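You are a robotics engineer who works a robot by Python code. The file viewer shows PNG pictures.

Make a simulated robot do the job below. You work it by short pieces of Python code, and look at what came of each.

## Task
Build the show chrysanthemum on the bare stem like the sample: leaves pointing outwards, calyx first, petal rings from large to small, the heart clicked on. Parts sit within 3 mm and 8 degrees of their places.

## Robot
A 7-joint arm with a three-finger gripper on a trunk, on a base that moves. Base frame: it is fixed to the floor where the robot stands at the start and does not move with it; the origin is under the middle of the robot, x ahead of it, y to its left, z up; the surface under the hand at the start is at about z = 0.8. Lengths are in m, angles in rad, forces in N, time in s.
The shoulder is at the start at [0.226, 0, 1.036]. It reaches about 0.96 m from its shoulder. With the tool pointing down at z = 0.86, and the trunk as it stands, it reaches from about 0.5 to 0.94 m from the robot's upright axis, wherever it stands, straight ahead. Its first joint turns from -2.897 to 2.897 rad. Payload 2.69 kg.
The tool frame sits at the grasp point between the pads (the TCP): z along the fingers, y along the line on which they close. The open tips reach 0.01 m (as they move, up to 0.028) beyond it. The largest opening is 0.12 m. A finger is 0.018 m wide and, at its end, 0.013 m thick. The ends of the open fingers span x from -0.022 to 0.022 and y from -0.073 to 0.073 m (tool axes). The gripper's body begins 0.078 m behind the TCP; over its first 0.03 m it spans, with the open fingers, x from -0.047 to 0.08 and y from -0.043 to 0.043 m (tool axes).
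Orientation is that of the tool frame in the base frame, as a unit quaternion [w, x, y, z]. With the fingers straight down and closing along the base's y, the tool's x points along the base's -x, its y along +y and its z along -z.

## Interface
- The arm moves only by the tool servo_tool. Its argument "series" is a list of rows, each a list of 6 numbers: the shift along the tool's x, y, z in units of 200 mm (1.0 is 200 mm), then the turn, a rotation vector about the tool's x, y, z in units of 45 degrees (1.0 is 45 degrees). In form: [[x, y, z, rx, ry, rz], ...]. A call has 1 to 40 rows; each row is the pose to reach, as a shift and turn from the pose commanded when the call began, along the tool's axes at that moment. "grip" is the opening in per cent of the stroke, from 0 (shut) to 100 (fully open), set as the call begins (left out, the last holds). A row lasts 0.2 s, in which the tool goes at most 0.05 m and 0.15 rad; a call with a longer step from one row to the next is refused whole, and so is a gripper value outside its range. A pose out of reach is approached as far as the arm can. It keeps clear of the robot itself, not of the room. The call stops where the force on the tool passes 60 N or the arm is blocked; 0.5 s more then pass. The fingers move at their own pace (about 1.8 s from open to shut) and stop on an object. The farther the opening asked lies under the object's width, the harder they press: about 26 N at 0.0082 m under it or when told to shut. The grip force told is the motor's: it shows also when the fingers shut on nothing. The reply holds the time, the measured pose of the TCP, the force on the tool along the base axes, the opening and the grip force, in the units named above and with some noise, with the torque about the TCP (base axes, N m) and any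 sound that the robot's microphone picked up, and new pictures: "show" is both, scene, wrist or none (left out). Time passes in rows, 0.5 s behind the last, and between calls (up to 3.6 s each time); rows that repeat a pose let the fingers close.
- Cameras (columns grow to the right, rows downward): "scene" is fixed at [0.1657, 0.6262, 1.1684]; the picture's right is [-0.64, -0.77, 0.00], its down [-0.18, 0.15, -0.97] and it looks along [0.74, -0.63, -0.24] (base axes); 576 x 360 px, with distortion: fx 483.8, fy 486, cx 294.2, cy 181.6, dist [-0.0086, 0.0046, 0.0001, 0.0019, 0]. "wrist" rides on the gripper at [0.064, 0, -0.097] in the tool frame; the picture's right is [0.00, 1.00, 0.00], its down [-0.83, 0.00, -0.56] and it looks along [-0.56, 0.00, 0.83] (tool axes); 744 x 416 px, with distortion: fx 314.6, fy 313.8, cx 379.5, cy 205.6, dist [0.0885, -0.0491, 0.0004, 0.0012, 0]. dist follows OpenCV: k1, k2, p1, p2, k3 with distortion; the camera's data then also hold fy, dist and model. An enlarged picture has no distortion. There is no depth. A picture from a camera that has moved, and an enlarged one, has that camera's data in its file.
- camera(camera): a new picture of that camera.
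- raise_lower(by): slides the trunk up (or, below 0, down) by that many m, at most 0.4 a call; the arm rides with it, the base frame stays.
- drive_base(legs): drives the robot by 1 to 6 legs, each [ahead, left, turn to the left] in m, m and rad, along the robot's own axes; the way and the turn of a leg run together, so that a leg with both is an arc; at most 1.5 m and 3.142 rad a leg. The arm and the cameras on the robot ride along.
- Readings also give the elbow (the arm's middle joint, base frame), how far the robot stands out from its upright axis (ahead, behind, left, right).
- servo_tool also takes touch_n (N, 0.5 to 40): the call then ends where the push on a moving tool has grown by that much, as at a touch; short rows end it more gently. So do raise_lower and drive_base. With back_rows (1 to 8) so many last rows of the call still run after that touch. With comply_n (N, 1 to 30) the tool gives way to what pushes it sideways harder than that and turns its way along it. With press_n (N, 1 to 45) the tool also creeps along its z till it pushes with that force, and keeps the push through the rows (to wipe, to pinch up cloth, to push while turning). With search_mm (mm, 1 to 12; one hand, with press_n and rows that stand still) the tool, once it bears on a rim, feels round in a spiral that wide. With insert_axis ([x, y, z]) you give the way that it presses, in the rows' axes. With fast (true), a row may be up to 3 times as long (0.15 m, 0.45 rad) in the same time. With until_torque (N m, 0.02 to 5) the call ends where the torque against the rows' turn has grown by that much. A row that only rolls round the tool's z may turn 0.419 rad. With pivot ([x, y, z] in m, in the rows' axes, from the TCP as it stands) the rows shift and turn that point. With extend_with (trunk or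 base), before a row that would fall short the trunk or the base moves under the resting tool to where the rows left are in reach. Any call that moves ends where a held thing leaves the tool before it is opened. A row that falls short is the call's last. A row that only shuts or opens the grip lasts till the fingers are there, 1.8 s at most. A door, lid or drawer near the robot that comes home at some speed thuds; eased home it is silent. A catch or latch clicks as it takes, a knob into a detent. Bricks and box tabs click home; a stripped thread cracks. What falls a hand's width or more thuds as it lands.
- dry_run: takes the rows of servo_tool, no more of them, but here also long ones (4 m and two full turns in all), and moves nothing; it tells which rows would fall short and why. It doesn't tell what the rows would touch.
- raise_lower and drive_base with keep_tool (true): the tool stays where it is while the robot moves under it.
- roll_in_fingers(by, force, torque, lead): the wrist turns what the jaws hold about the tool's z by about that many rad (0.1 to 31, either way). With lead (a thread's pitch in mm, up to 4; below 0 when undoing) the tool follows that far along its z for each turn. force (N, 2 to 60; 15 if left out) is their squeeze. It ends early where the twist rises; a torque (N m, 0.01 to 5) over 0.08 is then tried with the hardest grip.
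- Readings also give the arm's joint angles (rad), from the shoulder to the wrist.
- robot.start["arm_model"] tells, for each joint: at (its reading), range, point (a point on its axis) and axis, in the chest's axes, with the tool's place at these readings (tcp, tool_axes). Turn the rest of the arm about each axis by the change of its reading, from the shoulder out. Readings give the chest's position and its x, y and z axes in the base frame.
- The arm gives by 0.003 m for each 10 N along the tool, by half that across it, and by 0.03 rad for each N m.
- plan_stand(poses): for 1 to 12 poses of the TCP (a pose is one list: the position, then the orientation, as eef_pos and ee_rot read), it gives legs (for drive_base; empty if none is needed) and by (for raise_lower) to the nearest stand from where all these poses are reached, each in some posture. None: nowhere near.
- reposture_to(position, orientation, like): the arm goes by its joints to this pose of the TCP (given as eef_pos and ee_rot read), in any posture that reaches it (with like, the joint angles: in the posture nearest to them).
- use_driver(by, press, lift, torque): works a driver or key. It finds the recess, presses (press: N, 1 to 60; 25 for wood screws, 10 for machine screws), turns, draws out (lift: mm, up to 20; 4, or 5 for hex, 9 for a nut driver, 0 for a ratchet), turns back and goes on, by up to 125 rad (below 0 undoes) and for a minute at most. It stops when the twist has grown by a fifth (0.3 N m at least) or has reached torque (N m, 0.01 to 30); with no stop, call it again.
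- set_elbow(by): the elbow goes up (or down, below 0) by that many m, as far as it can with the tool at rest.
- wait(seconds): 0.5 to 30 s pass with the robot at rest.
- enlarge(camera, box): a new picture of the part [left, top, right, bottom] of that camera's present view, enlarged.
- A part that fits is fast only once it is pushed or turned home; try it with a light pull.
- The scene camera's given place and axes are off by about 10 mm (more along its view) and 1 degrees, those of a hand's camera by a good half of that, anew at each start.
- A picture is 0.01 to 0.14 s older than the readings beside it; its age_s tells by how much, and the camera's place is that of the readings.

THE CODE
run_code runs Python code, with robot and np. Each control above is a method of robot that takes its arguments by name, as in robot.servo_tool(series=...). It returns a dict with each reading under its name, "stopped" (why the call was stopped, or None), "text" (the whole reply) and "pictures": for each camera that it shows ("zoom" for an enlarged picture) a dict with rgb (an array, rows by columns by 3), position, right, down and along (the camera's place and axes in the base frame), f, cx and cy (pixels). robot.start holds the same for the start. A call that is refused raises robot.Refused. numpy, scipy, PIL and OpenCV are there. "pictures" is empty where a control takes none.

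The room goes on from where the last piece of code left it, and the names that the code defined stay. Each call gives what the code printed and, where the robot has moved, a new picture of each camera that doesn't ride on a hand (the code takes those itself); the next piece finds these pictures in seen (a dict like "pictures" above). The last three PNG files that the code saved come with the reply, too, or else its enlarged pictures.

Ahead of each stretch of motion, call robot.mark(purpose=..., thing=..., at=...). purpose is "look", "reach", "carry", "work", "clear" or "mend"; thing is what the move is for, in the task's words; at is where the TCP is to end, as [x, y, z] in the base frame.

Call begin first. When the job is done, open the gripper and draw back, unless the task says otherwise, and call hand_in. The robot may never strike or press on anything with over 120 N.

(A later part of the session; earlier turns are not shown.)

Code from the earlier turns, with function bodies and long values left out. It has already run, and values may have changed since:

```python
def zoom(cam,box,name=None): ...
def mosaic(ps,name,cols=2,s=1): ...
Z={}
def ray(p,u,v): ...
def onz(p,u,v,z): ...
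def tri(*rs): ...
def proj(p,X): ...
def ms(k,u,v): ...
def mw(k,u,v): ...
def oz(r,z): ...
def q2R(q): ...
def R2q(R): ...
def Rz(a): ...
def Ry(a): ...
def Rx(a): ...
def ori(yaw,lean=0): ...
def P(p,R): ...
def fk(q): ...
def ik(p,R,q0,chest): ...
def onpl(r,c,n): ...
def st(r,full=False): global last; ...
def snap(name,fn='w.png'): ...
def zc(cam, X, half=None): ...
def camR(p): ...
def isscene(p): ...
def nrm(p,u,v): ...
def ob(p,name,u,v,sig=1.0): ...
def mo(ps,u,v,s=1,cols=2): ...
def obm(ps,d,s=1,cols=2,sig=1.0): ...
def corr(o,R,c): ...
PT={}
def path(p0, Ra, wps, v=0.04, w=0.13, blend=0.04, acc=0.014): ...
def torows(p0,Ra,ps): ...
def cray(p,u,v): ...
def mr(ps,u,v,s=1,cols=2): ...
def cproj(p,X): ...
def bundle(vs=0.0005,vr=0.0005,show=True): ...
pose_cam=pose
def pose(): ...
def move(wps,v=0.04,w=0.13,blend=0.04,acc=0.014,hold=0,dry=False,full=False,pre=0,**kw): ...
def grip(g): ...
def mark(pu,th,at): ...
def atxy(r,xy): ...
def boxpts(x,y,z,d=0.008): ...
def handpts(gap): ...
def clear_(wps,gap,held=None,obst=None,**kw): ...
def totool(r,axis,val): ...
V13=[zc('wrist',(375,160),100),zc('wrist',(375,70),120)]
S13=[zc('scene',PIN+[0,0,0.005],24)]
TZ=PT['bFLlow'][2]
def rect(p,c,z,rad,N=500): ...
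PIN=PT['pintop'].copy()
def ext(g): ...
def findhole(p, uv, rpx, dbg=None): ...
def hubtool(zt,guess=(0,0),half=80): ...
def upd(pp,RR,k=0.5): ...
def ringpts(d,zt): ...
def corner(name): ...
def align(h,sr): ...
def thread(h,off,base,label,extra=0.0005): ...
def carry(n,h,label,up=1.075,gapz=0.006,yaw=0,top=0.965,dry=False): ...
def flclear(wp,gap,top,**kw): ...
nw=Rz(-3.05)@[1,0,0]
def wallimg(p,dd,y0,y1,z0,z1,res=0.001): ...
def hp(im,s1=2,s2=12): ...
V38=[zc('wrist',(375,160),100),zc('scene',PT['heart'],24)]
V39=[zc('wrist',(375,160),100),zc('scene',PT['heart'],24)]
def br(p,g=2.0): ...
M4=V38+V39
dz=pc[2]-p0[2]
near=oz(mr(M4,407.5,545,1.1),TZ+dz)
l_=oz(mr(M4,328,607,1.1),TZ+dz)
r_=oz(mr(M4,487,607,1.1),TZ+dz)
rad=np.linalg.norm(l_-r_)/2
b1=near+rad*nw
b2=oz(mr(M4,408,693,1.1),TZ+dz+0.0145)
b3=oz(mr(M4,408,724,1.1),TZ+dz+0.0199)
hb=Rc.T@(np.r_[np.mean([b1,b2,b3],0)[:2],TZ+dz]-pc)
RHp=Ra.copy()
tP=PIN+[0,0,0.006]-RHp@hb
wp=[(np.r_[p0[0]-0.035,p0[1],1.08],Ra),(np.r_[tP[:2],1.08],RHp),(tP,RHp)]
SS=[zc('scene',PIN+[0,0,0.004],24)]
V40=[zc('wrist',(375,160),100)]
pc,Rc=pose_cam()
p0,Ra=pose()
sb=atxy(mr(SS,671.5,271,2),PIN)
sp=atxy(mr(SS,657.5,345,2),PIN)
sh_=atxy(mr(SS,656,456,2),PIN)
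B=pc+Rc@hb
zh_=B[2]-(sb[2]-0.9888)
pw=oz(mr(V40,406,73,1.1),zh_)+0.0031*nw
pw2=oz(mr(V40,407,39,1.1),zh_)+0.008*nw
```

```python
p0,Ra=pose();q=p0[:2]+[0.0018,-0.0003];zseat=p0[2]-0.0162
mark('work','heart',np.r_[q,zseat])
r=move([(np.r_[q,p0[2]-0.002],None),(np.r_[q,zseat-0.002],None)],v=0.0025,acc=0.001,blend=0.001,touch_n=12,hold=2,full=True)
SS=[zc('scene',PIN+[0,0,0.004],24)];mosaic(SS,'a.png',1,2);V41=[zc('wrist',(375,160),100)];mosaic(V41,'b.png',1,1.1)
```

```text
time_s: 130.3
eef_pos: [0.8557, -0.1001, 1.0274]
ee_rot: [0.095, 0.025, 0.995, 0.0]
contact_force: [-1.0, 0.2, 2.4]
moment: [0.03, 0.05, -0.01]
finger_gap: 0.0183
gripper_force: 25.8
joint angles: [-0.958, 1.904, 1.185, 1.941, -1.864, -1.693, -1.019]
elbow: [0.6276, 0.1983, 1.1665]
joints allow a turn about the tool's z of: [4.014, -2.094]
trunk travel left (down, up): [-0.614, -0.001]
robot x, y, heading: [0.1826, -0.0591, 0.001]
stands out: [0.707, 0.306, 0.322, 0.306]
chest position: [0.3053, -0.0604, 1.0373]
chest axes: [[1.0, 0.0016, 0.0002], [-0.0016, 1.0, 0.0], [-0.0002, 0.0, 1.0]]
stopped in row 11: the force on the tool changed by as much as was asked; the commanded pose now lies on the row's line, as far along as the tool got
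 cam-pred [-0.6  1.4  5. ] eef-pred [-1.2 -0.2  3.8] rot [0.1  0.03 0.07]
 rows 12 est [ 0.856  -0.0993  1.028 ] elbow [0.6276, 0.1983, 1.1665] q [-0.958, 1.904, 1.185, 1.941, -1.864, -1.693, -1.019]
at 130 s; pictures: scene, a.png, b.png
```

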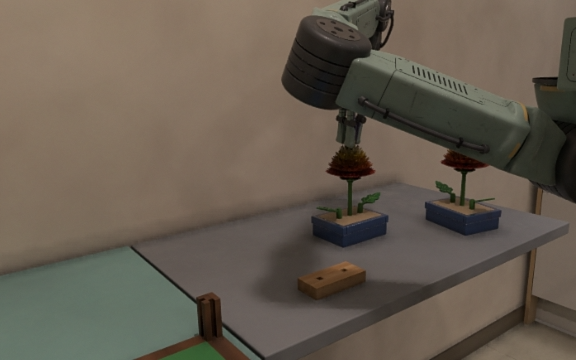

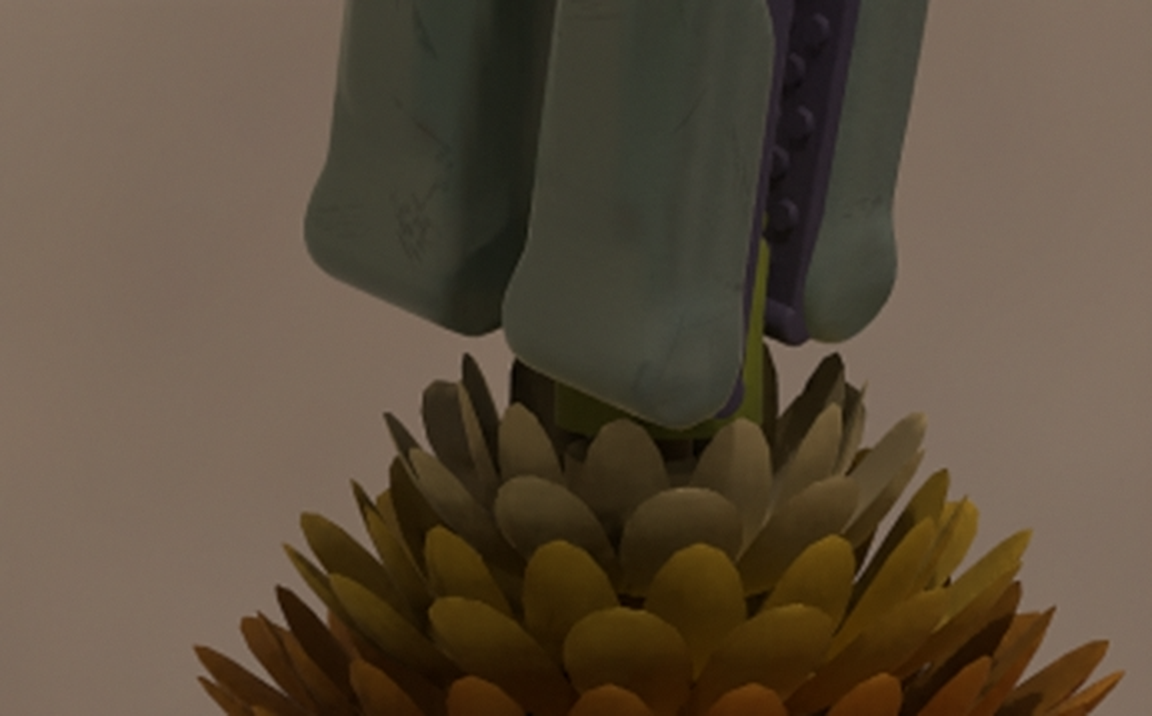

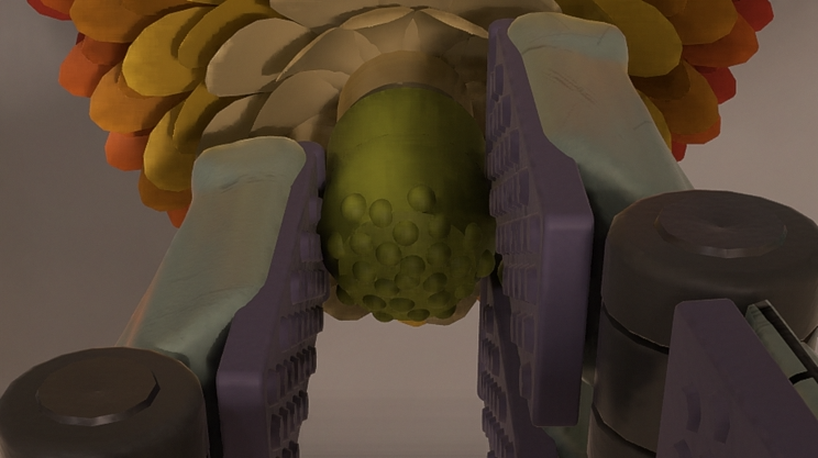

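```python
RV=ori(-3);tV=np.r_[PIN[:2]+[-0.0003,-0.0004],1.0292]
mark('mend','heart',tV)
r=move([(tV,RV)],v=0.02,w=0.07,acc=0.01,pre=2,grip=23,hold=1)
SS=[zc('scene',PIN+[0,0,0.004],24)];mosaic(SS,'a.png',1,2);V42=[zc('wrist',(375,160),100)];mosaic(V42,'b.png',1,1.1)
```

```text
t 132.3 pos [0.8595, -0.1006, 1.0308] rv [-0.23  0.46 -2.86] F [0.3, -0.2, -0.2] M [-0.01, -0.02, 0.02] gap 0.0281 gf 0.0 stop None {}
 cam-pred [0.4 0.1 0.3] eef-pred [ 0.8 -0.6  1.6] rot [-0.23  0.36  0.16]
 rows 8 est [ 0.859  -0.1001  1.0297] elbow [0.647, 0.1769, 1.1665] q [-0.866, 1.902, 1.236, 1.77, -1.981, -1.813, -0.96]
at 132 s; pictures: scene, a.png, b.png
```

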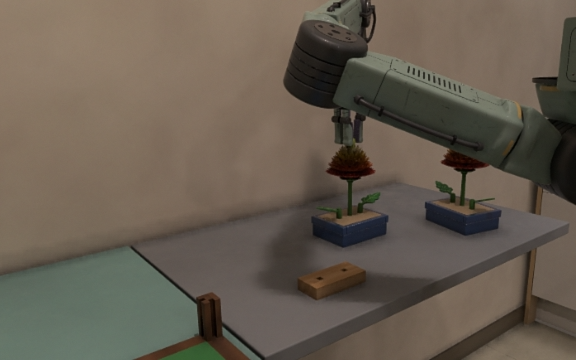

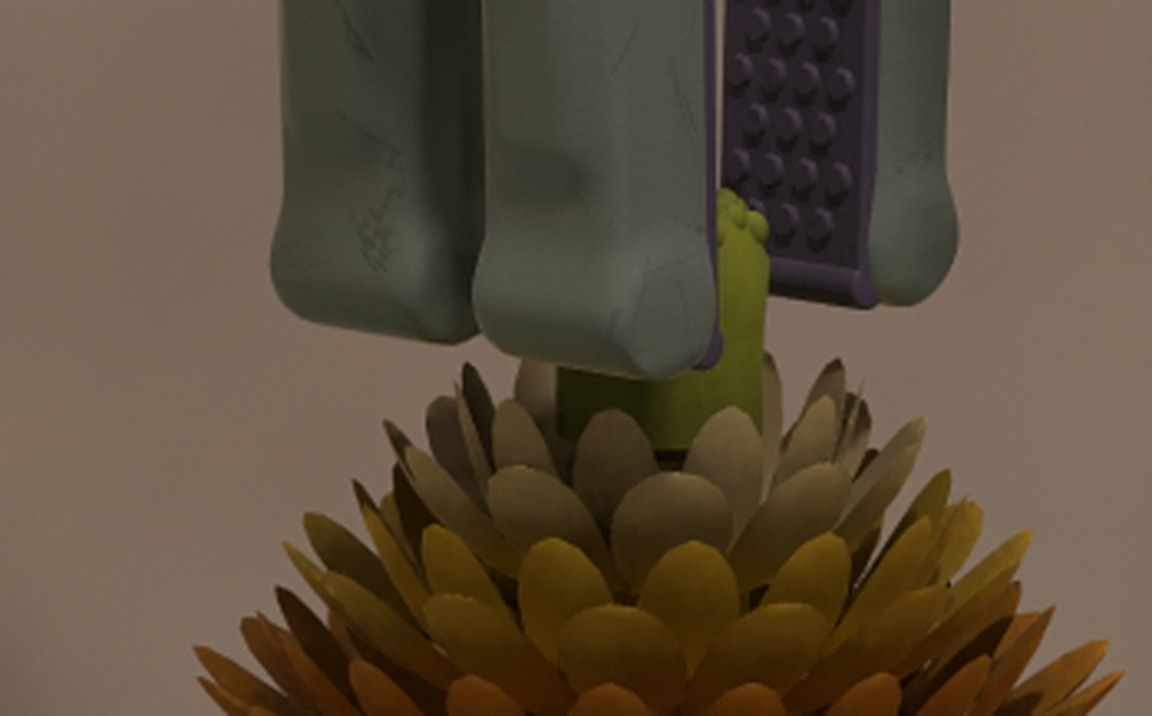

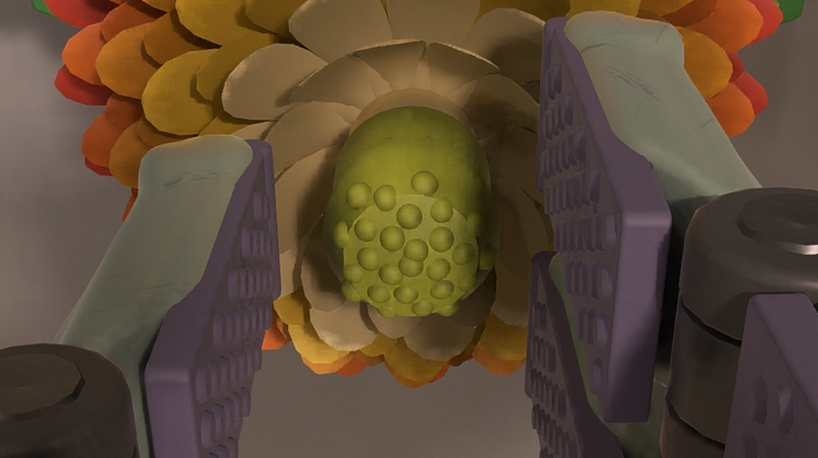

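```python
p0,Ra=pose();print(totool(mr(V42,409,252,1.1),2,p0[2]-1.0103))
mark('work','heart',p0-[0,0,0.002])
grip(0)
r=st(robot.servo_tool(series=[[0]*6]*5,press_n=15),True);upd(*pose(),k=1)
SS=[zc('scene',PIN+[0,0,0.004],24)];mosaic(SS,'a.png',1,2);V43=[zc('wrist',(375,160),100)];mosaic(V43,'b.png',1,1.1)
```

```text
[0.0006 0.0006 0.0194]
t 133.0 pos [0.8595, -0.1006, 1.0308] rv [ 0.    0.   -2.86] F [1.0, 0.6, -0.3] M [0.0, 0.05, 0.0] gap 0.0183 gf 25.9 stop None {}
 cam-pred [-0.4  0.6  0.8] eef-pred [ 0.5 -0.5  1.1] rot [0.08 0.01 0.1 ]
time_s: 134.2
eef_pos: [0.8592, -0.0998, 1.0288]
ee_rot: [0.001, 0.024, 1.0, 0.001]
contact_force: [-1.4, 2.3, 16.5]
mean force: [0.46, 1.36, 12.34]
moment: [0.03, 0.01, 0.01]
finger_gap: 0.0183
gripper_force: 26.2
joint angles: [-0.866, 1.899, 1.236, 1.777, -1.97, -1.812, -0.963]
elbow: [0.648, 0.1762, 1.1656]
joints allow a turn about the tool's z of: [4.014, -2.094]
trunk travel left (down, up): [-0.614, -0.001]
robot x, y, heading: [0.1826, -0.0591, 0.001]
stands out: [0.729, 0.306, 0.306, 0.306]
chest position: [0.3046, -0.0592, 1.0378]
chest axes: [[1.0, 0.0017, 0.0013], [-0.0017, 1.0, -0.0003], [-0.0013, 0.0003, 1.0]]
heard: snap
 cam-pred [ 0.2 -0.  -1.5] eef-pred [ 0.2  0.3 -1.1] rot [ 0.13 -0.2   0.11]
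at 134 s; pictures: scene, a.png, b.png
```

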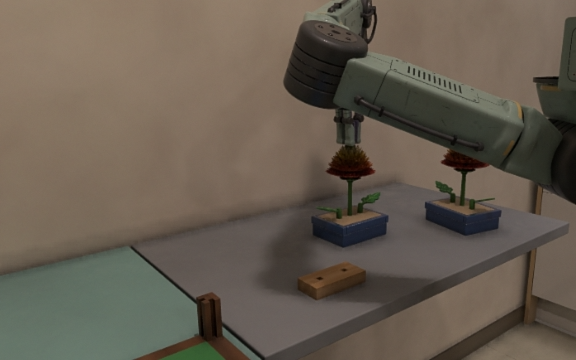

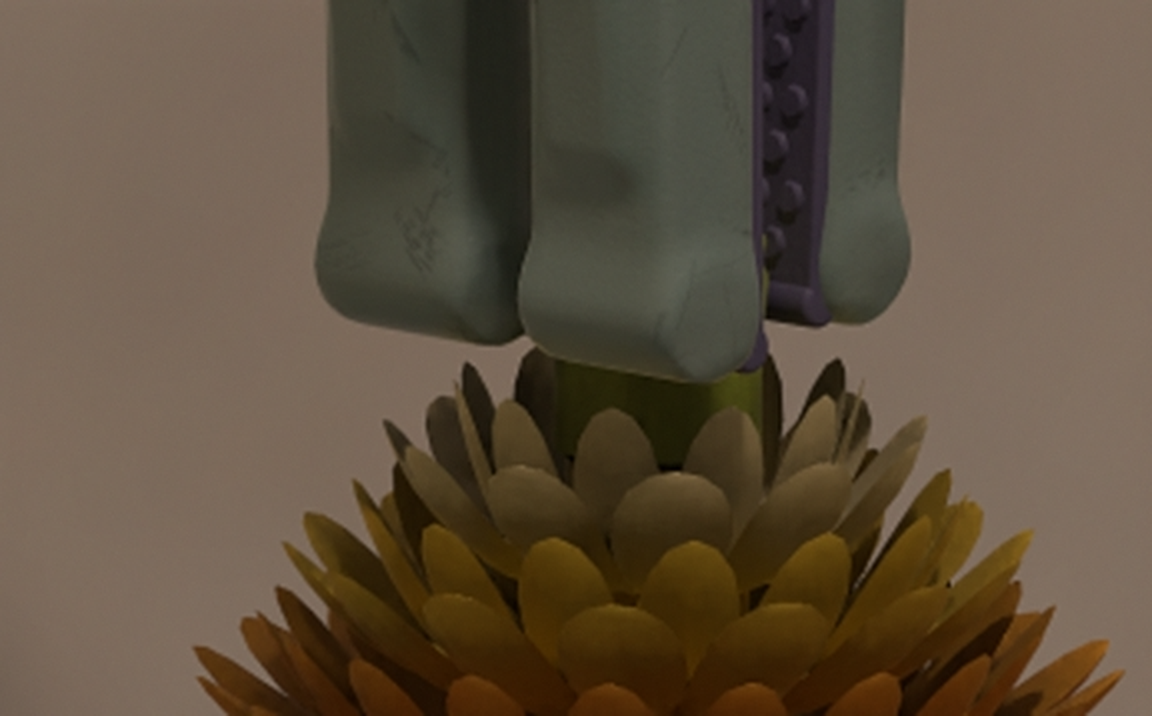

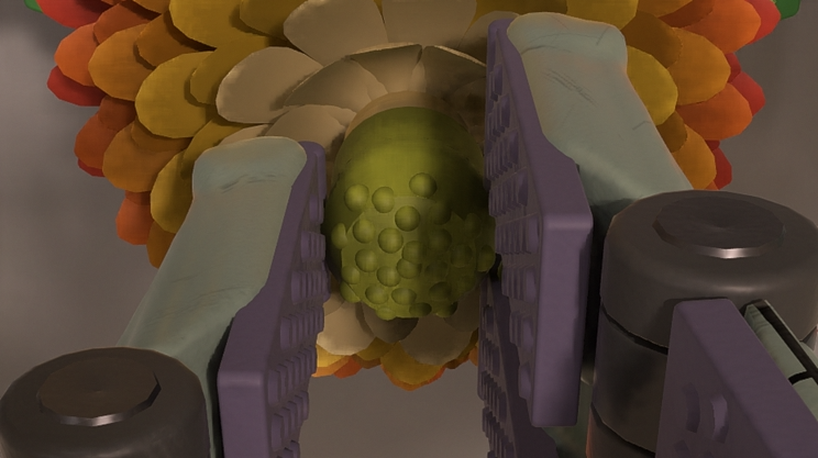

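```python
p0,Ra=pose();mark('work','heart',p0+[0,0,0.0005])
rows=[[0,0,-z/0.2,0,0,0] for z in (0.0018,0.0036,0.0047,0.0053,0.0053,0.0053,0.0053)]
r=st(robot.servo_tool(series=rows),True);upd(*pose(),k=0.5)
SS2=[zc('scene',PIN+[0,0,0.004],24)];mosaic(SS+SS2,'a.png',2,1.4)
```

```text
time_s: 135.7
eef_pos: [0.8593, -0.0998, 1.0288]
ee_rot: [-0.001, 0.024, 1.0, 0.001]
contact_force: [-2.2, 1.5, 2.8]
mean force: [-2.17, 1.54, 2.15]
moment: [0.01, -0.08, -0.04]
finger_gap: 0.0183
gripper_force: 25.7
joint angles: [-0.866, 1.901, 1.236, 1.775, -1.974, -1.815, -0.963]
elbow: [0.651, 0.1746, 1.1635]
joints allow a turn about the tool's z of: [4.014, -2.094]
trunk travel left (down, up): [-0.614, -0.001]
robot x, y, heading: [0.1826, -0.0591, 0.001]
stands out: [0.73, 0.306, 0.306, 0.306]
chest position: [0.3053, -0.0589, 1.038]
chest axes: [[1.0, 0.0017, 0.0003], [-0.0017, 1.0, -0.0001], [-0.0003, 0.0001, 1.0]]
 cam-pred [-1.3 -0.9  0.5] eef-pred [0.1 0.2 0.2] rot [0.09 0.05 0.1 ]
at 136 s; pictures: scene, a.png
```

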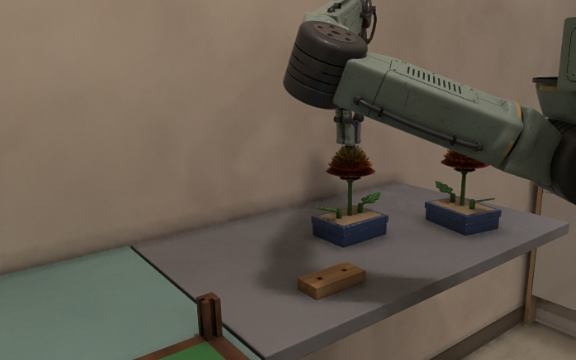

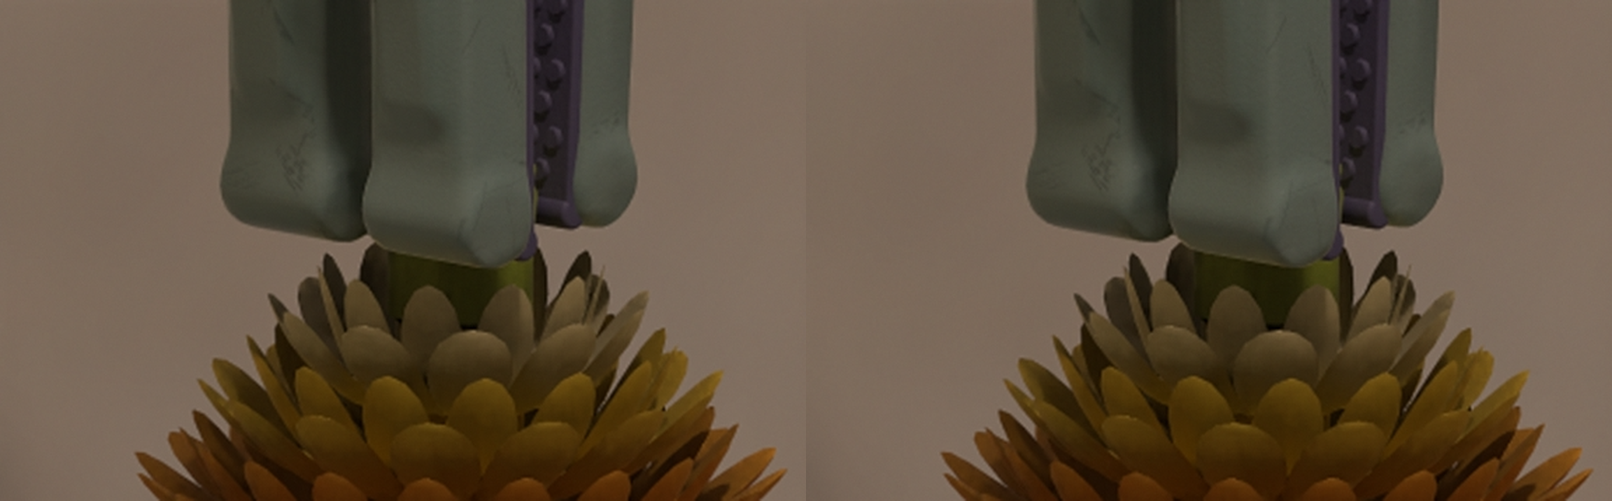

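```python
rows=[[0.0003/0.2,0.0002/0.2,-z/0.2,0,0,0] for z in (0.001,0.0017,0.0017,0.0017,0.0017)]
r=st(robot.servo_tool(series=rows),True);upd(*pose(),k=0.5)
SS2=[zc('scene',PIN+[0,0,0.004],24)];mosaic(SS+SS2,'a.png',2,1.4)
```

```text
time_s: 136.8
eef_pos: [0.8593, -0.0998, 1.0288]
ee_rot: [-0.002, 0.024, 1.0, 0.001]
contact_force: [-2.7, 1.8, 1.1]
mean force: [-2.63, 0.98, -0.17]
moment: [0.04, -0.01, -0.01]
finger_gap: 0.0183
gripper_force: 25.7
joint angles: [-0.864, 1.901, 1.236, 1.773, -1.974, -1.817, -0.963]
elbow: [0.651, 0.1746, 1.1635]
joints allow a turn about the tool's z of: [4.014, -2.094]
trunk travel left (down, up): [-0.614, -0.001]
robot x, y, heading: [0.1826, -0.0591, 0.001]
stands out: [0.73, 0.306, 0.306, 0.306]
chest position: [0.3054, -0.0589, 1.038]
chest axes: [[1.0, 0.0017, 0.0002], [-0.0017, 1.0, -0.0001], [-0.0002, 0.0001, 1.0]]
 cam-pred [-0.9 -0.7  0.3] eef-pred [0.4 0.4 0.1] rot [0.1  0.13 0.07]
at 137 s; pictures: scene, a.png
```

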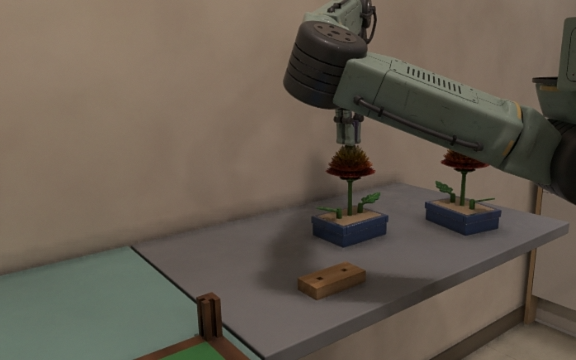

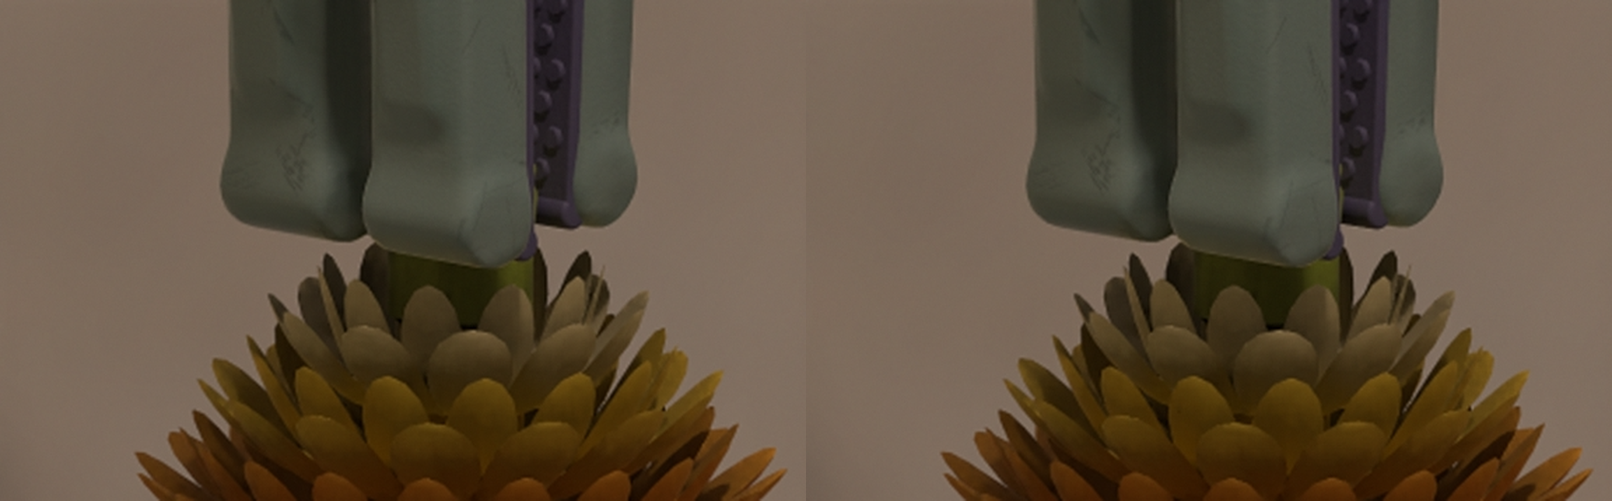

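```python
rows=[[0.0002/0.2,0,-z/0.2,0,0,0] for z in (0.0008,0.0013,0.0013,0.0013,0.0013)]
r=st(robot.servo_tool(series=rows),True);upd(*pose(),k=0.5)
SS2=[zc('scene',PIN+[0,0,0.004],24)];mosaic(SS+SS2,'a.png',2,1.4)
```

```text
time_s: 137.9
eef_pos: [0.8595, -0.0998, 1.0289]
ee_rot: [-0.002, 0.024, 1.0, 0.001]
contact_force: [-2.1, 0.3, 0.0]
mean force: [-1.6, 0.19, 0.45]
moment: [0.02, 0.06, -0.02]
finger_gap: 0.0183
gripper_force: 25.9
joint angles: [-0.866, 1.901, 1.234, 1.773, -1.974, -1.819, -0.963]
elbow: [0.651, 0.1746, 1.1635]
joints allow a turn about the tool's z of: [4.014, -2.094]
trunk travel left (down, up): [-0.614, -0.001]
robot x, y, heading: [0.1826, -0.0591, 0.001]
stands out: [0.731, 0.306, 0.306, 0.306]
chest position: [0.3058, -0.0591, 1.0379]
chest axes: [[1.0, 0.0016, -0.0003], [-0.0016, 1.0, 0.0], [0.0003, 0.0, 1.0]]
 cam-pred [ 0.5 -0.7  0.2] eef-pred [0.7 0.4 0.1] rot [0.08 0.14 0.06]
at 138 s; pictures: scene, a.png
```

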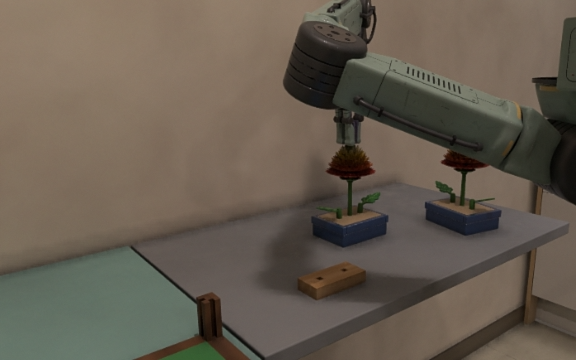

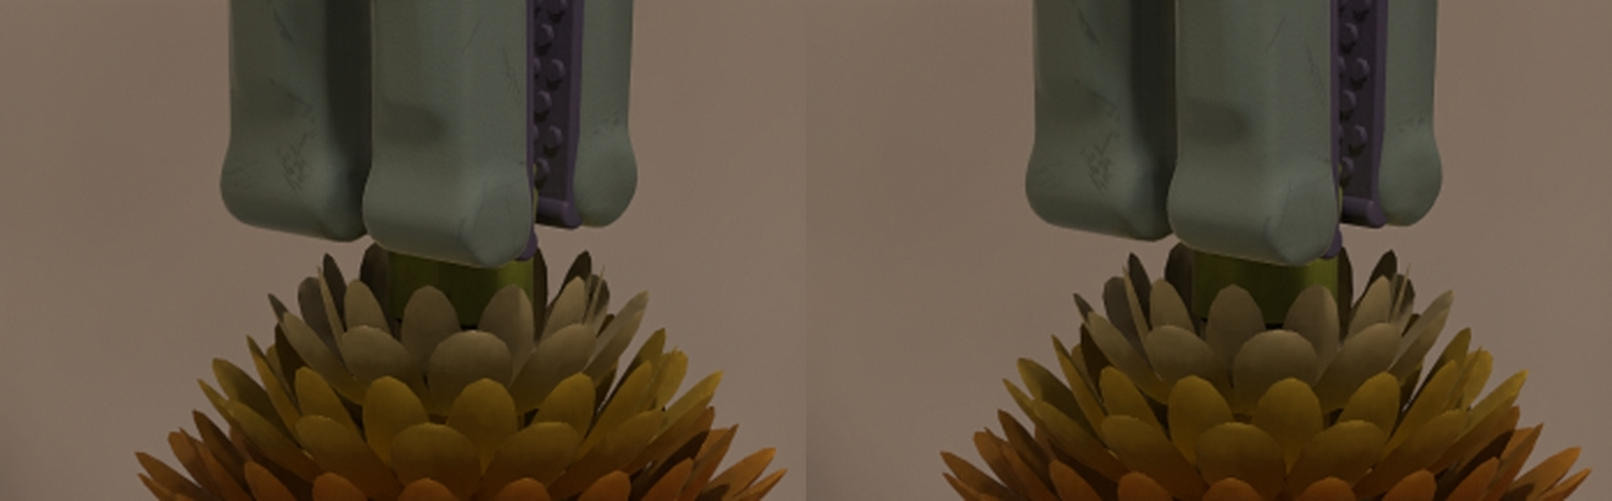

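```python
rows=[[0,0,-z/0.2,0,0,0] for z in (0.0008,0.0015,0.0015,0.0015,0.0015)]
r=st(robot.servo_tool(series=rows),True);upd(*pose(),k=0.5)
SS2=[zc('scene',PIN+[0,0,0.004],24)];mosaic(SS+SS2,'a.png',2,1.4)
```

```text
time_s: 139.0
eef_pos: [0.8594, -0.0984, 1.0319]
ee_rot: [-0.001, 0.024, 1.0, 0.0]
contact_force: [-0.6, 0.7, 0.7]
mean force: [-0.28, 0.17, 0.06]
moment: [0.02, -0.01, 0.01]
finger_gap: 0.0183
gripper_force: 25.9
joint angles: [-0.864, 1.902, 1.23, 1.768, -1.977, -1.82, -0.962]
elbow: [0.6497, 0.1781, 1.1665]
joints allow a turn about the tool's z of: [4.014, -2.094]
trunk travel left (down, up): [-0.614, -0.001]
robot x, y, heading: [0.1826, -0.0591, 0.001]
stands out: [0.73, 0.306, 0.306, 0.306]
chest position: [0.3055, -0.059, 1.038]
chest axes: [[1.0, 0.0016, 0.0], [-0.0016, 1.0, 0.0], [0.0, 0.0, 1.0]]
heard: pop
 cam-pred [ 1.1 -0.4  4.1] eef-pred [0.3 1.9 3. ] rot [-0.09 -0.06  0.04]
at 139 s; pictures: scene, a.png
```

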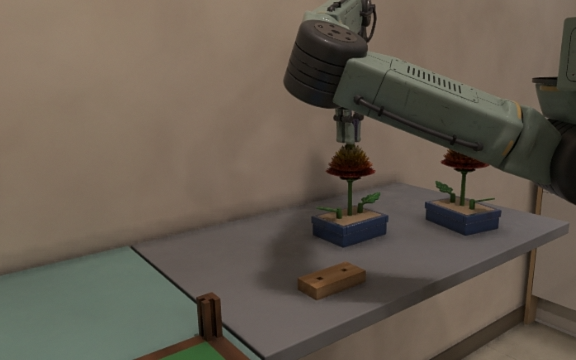

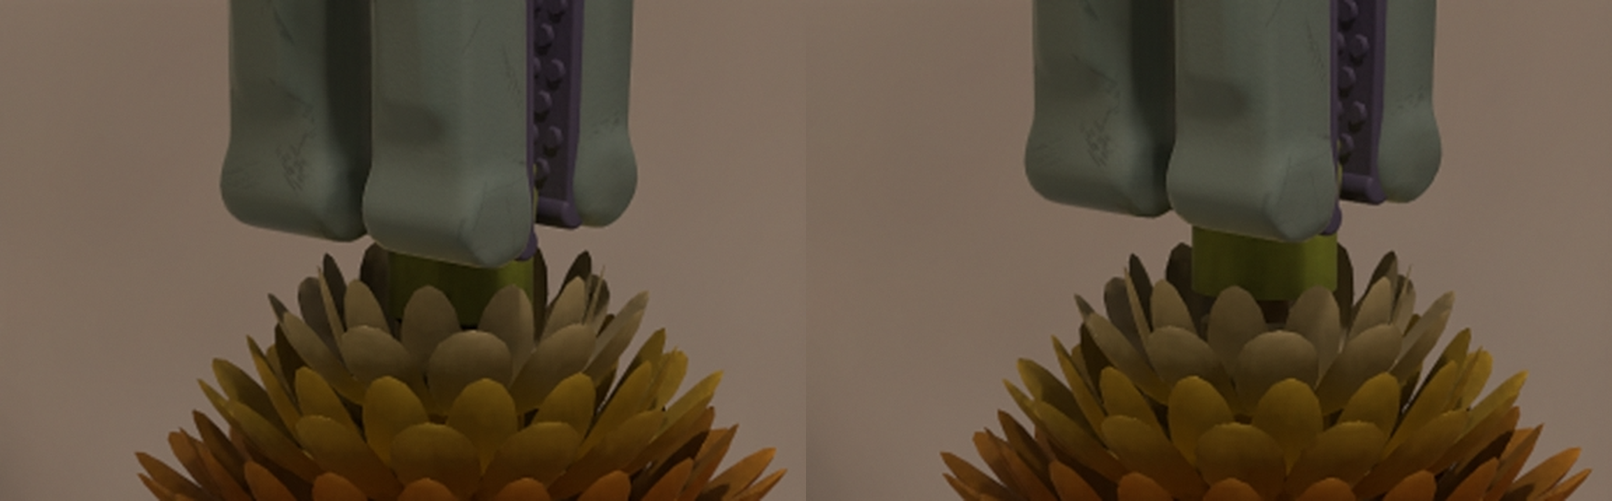

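```python
p0,Ra=pose();mark('mend','heart',np.r_[p0[:2],1.0288])
zs=(0.002,0.005,0.007,0.005,0.0025,0,-0.002,-0.004,-0.006,-0.008,-0.009,-0.009,-0.009)
rows=[[0.0002/0.2,-0.0002/0.2,-z/0.2,0,0,0] for z in zs]
r=st(robot.servo_tool(series=rows),True);upd(*pose(),k=1)
SS3=[zc('scene',PIN+[0,0,0.004],24)];mosaic(SS+SS3,'a.png',2,1.4)
```

```text
time_s: 141.7
eef_pos: [0.8596, -0.1, 1.03]
ee_rot: [0.003, 0.024, 1.0, 0.001]
contact_force: [1.6, 0.7, 11.7]
mean force: [2.2, 1.44, 12.04]
moment: [0.08, -0.04, -0.04]
finger_gap: 0.0183
gripper_force: 26.1
joint angles: [-0.866, 1.894, 1.23, 1.778, -1.965, -1.819, -0.969]
elbow: [0.6498, 0.1755, 1.1662]
joints allow a turn about the tool's z of: [4.014, -2.094]
trunk travel left (down, up): [-0.614, -0.001]
robot x, y, heading: [0.1827, -0.0591, 0.001]
stands out: [0.729, 0.306, 0.306, 0.306]
chest position: [0.305, -0.0589, 1.0381]
chest axes: [[1.0, 0.0017, 0.0007], [-0.0017, 1.0, -0.0002], [-0.0007, 0.0002, 1.0]]
heard: snap
 cam-pred [-1.   0.7 -0.7] eef-pred [ 0.2 -0.1 -0.7] rot [ 0.09 -0.4   0.01]
at 142 s; pictures: scene, a.png
```

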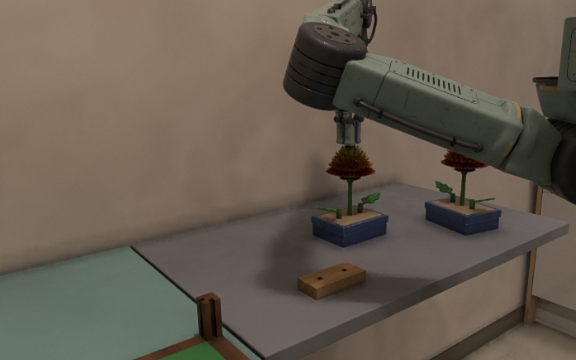

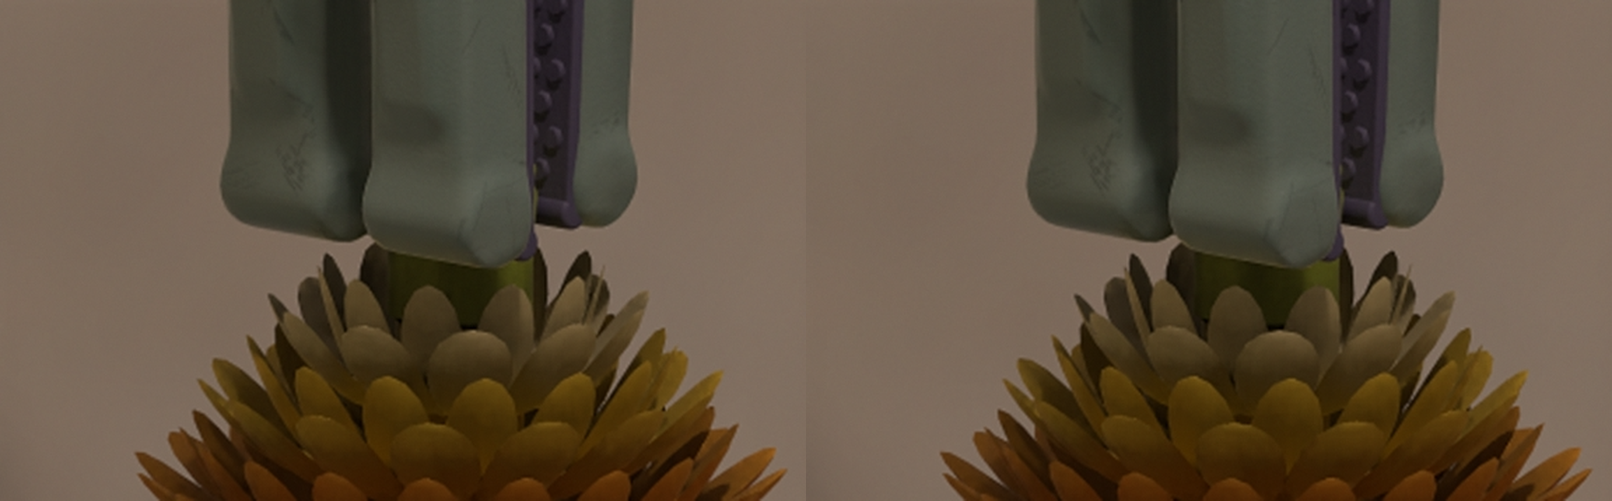

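```python
p0,Ra=pose();mark('work','heart',p0)
rows=[[0,0,-z/0.2,0,0,0] for z in (0.002,0.004,0.0057,0.0065,0.007,0.007,0.007)]
r=st(robot.servo_tool(series=rows),True);upd(*pose(),k=0.5)
SS4=[zc('scene',PIN+[0,0,0.004],24)];mosaic(SS3+SS4,'a.png',2,1.4)
```

```text
time_s: 143.2
eef_pos: [0.8597, -0.1, 1.03]
ee_rot: [0.001, 0.025, 1.0, 0.001]
contact_force: [2.3, 2.4, -1.5]
mean force: [1.93, 1.65, -2.13]
moment: [0.04, -0.14, 0.04]
finger_gap: 0.0183
gripper_force: 25.6
joint angles: [-0.864, 1.894, 1.229, 1.778, -1.967, -1.822, -0.969]
elbow: [0.6498, 0.1755, 1.1662]
joints allow a turn about the tool's z of: [4.014, -2.094]
trunk travel left (down, up): [-0.614, -0.001]
robot x, y, heading: [0.1826, -0.0591, 0.001]
stands out: [0.729, 0.306, 0.306, 0.306]
chest position: [0.3058, -0.0589, 1.0379]
chest axes: [[1.0, 0.0017, -0.0003], [-0.0017, 1.0, -0.0001], [0.0003, 0.0001, 1.0]]
 cam-pred [-0.6 -0.3 -1. ] eef-pred [ 0.7 -0.4  0. ] rot [ 0.09 -0.05 -0.03]
at 143 s; pictures: scene, a.png
```

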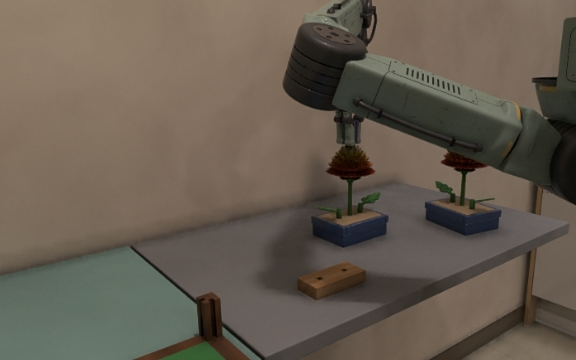

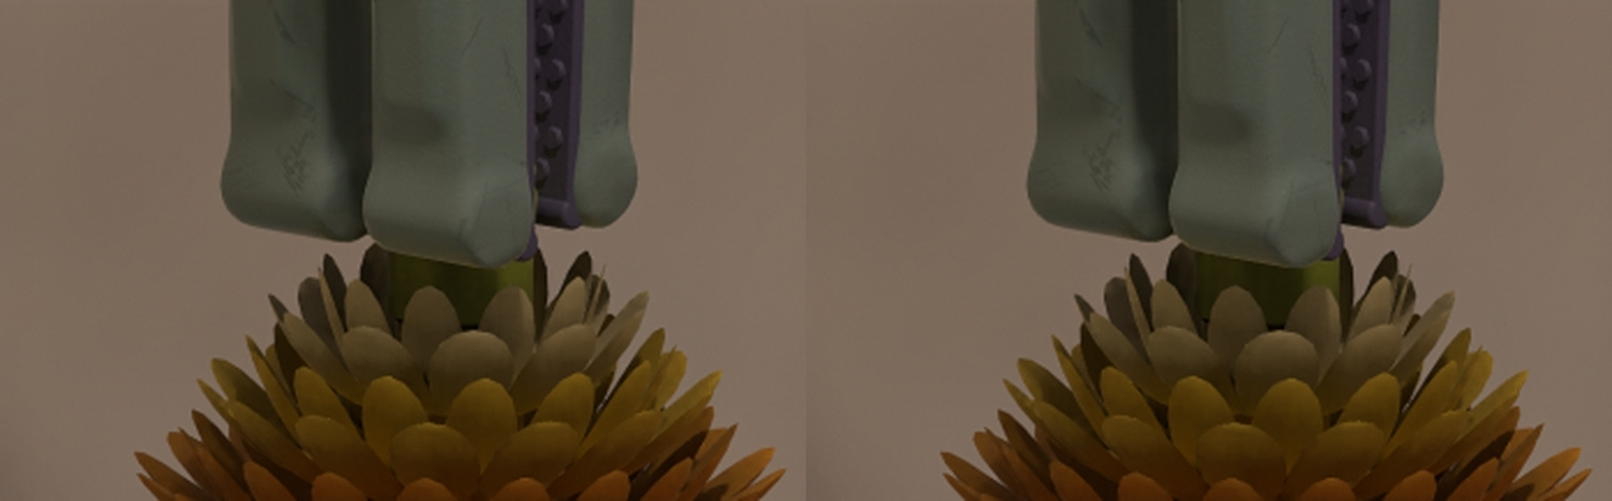

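```python
p0,Ra=pose();end=np.array([0.77,-0.095,1.105]);RE=ori(-3,-10)
wp=[(p0+[0,0,0.06],Ra),(end,RE)]
move(wp,dry=True)
mark('clear','heart',end)
r=move(wp,pre=4,grip=100,blend=0.03,acc=0.008,hold=1)
snap('vend');SE=[zc('scene',PIN+[0,0,-0.03],48),Z['s_top'],zc('scene',PT['stem']+[0,0,0.015],40),Z['s_bot']];mosaic(SE,'a.png',2,1.4)
VE=[zc('wrist',PT['stem']+[0,0,0.03],130),zc('wrist',PIN,80)];mosaic(VE,'b.png')
```

```text
7 every row is in reach
t 147.7 pos [0.7692, -0.0972, 1.107] rv [-0.11 -9.75 -3.1 ] F [-0.9, -0.2, 0.1] M [0.02, 0.03, -0.01] gap 0.12 gf 0.0 stop None {}
 cam-pred [-1.3 -0.5  1.3] eef-pred [-0.8 -2.2  2. ] rot [ 0.17  0.25 -0.06]
 rows 14 est [ 0.7695 -0.0957  1.1058] elbow [0.5866, 0.2067, 1.2031] q [-1.063, 1.986, 0.927, 2.014, -2.096, -1.829, -1.108]
at 148 s; pictures: scene, w.png, a.png, b.png
```

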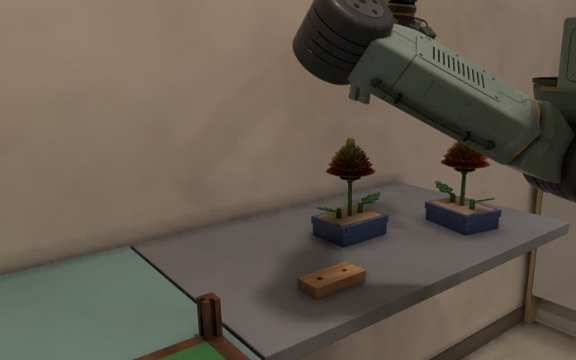

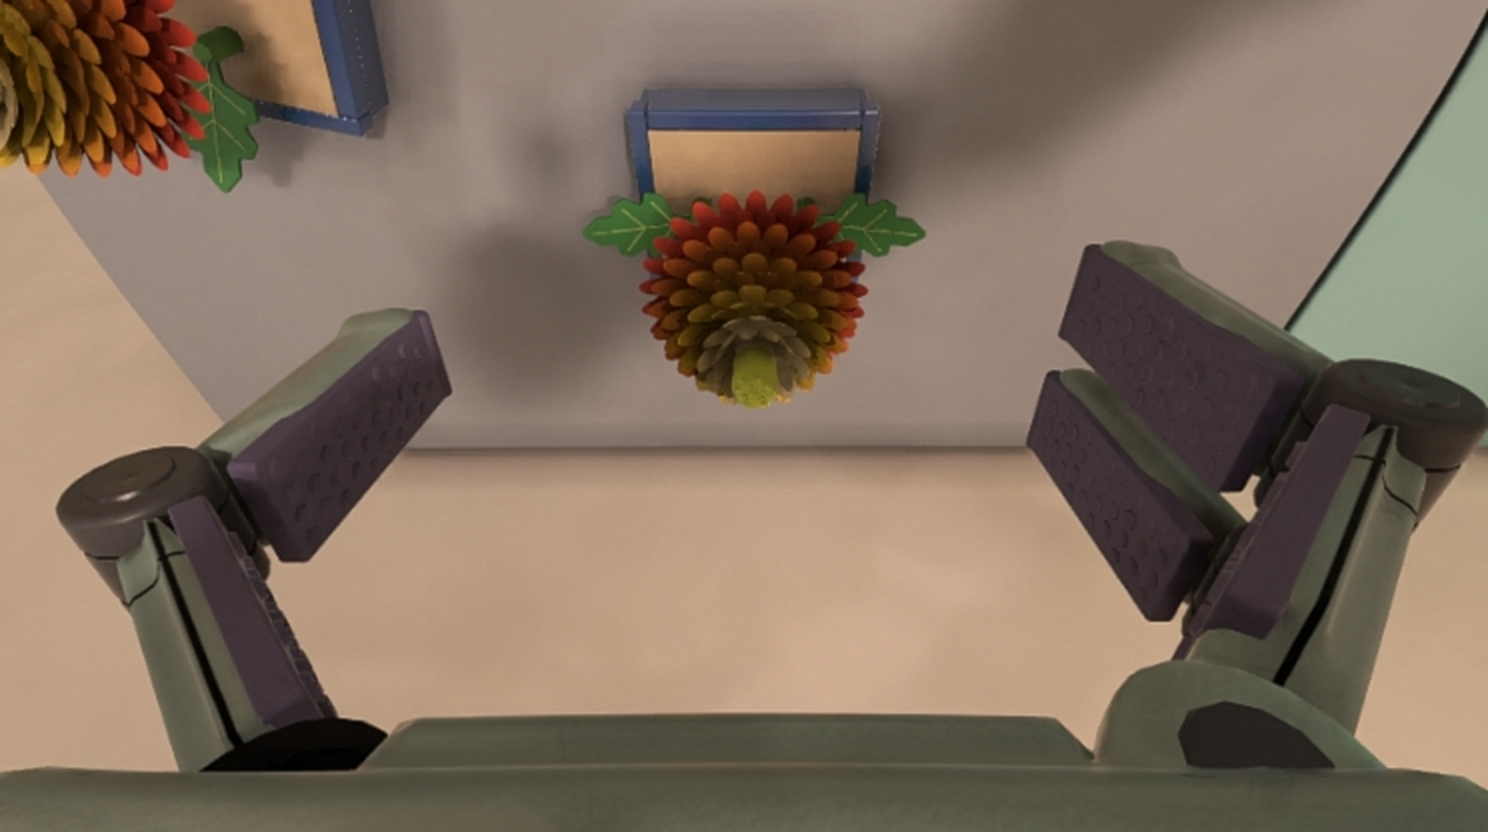

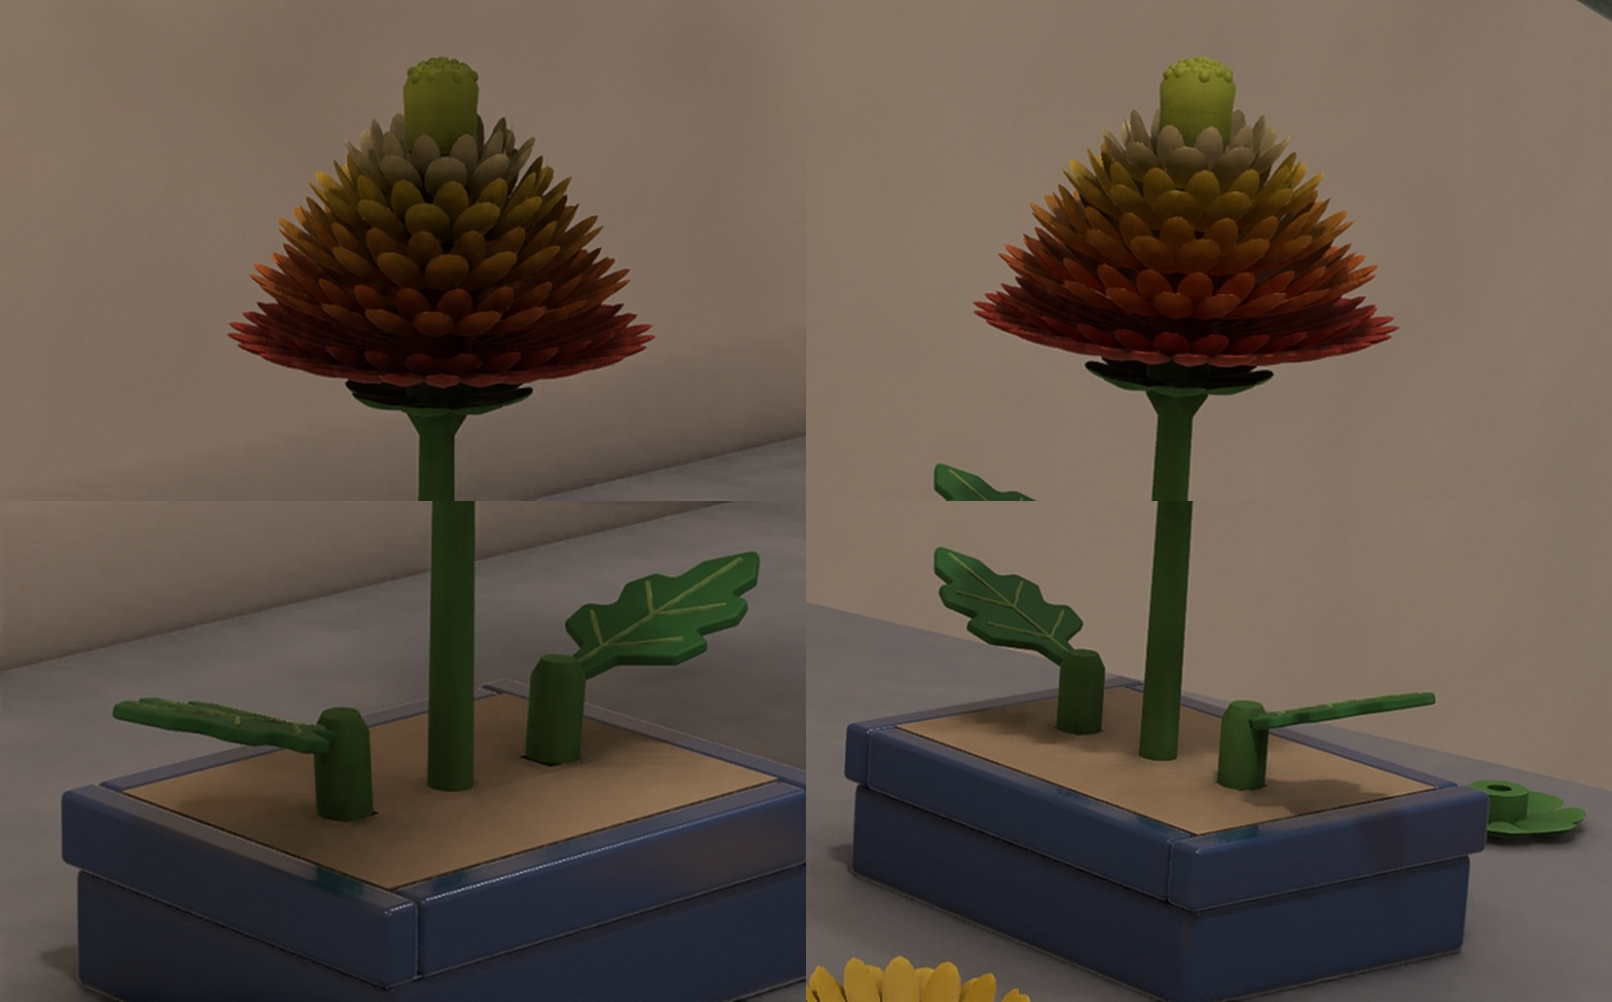

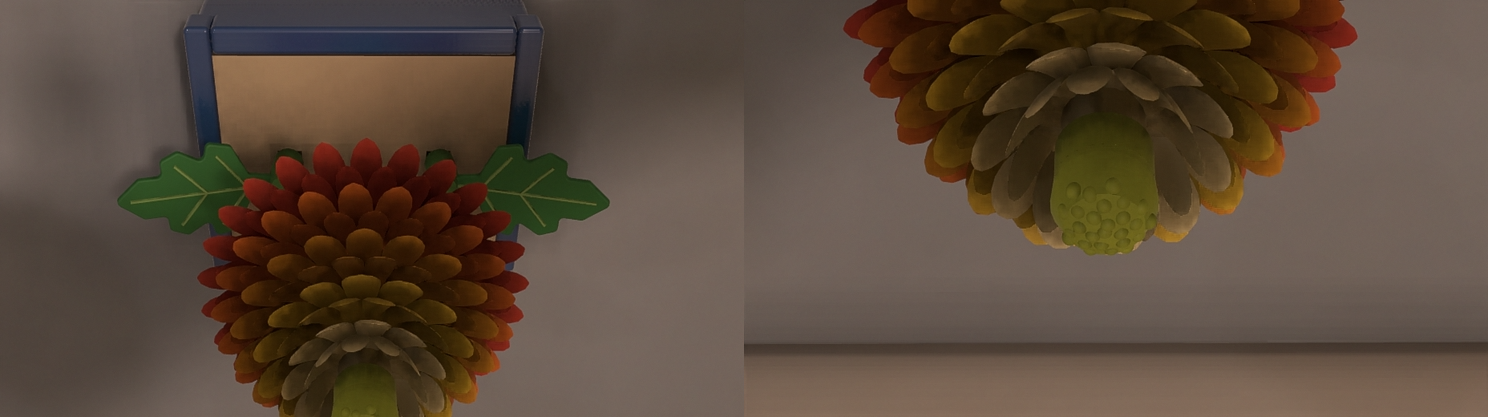

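```python
print('collar',PT['collar'][2])
for n,uv in dict(top=(442,63),calL=(346,385),calR=(532,390),redL=(228,335),redR=(655,338),orL=(250,277),orR=(629,281),amL=(277,226),amR=(601,229),yeL=(309,185),yeR=(571,177),crL=(347,142),crR=(535,140)).items():
    print(n,round(atxy(mr(SE,*uv,1.4),PIN)[2],4))
ref=Rz(3.05)@(PT['Avend']-PT['Av2'])
for nm,we,se,w2,s2,yw in [('right',(131,201.5),(743,558),(205,194),(653,615),-93.05)]:
    a_=tri(mr(VE,*we),mr(SE,*se,1.4));b_=tri(mr(VE,*w2),mr(SE,*s2,1.4));d=Rz(-yw)@(a_[0]-b_[0]);print(nm,a_,b_,'yaw',np.degrees(np.arctan2(d[1],d[0])),'pitch',np.degrees(np.arctan2(d[2],d[0])),'in rack',np.degrees(np.arctan2(ref[2],ref[0])))
M13=V13+S13
for nm,hole,wt,stp,wv1,wve,yw in [('right','holeR',(1096,265),(559,660),(1041,262),(843,262.5),-93.05),('left','holeL',(1363,281),(341,713),(1417,285),(1607,306.5),86.95)]:
    T=tri(mr(M13,*wt,1.1),mr(SE,*stp,1.4))[0];d=Rz(-yw)@(oz(mr(M13,*wve,1.1),PT[hole][2]+0.0352)-oz(mr(M13,*wv1,1.1),PT[hole][2]+0.023))
    print(nm,'peg top from hole mm',(Rz(-yw)@(T-PT[hole])*1000).round(1),'yaw',np.degrees(np.arctan2(d[1],d[0])).round(1))
zs_=zoom('scene',[420,175,516,235]);print('sample diff',np.abs(zs_['rgb'].astype(float)-Z['s_bot']['rgb'])[120:300,20:480].mean())
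mosaic([zs_,zc('scene',PT['stem']+[0,0,0.012],20)],'a.png',2,1.4)
```

```text
collar 0.9221506063526439
top 1.0109
calL 0.9283
calR 0.9275
redL 0.9416
redR 0.9418
orL 0.9566
orR 0.9562
amL 0.9696
amR 0.9693
yeL 0.9801
yeR 0.9824
crL 0.991
crR 0.9916
right (array([ 0.8526, -0.1861,  0.8793]), [0.0007, 0.0007]) (array([ 0.8555, -0.1596,  0.8706]), [0.0006, 0.0006]) yaw -3.1760331354511933 pitch 18.16687272665031 in rack 15.390146326340052
right peg top from hole mm [ 1.1 -0.6 22.3] yaw -0.4
left peg top from hole mm [ 2.9  0.5 22.9] yaw 0.3
sample diff 1.2121537842190016
at 148 s; pictures: a.png
```

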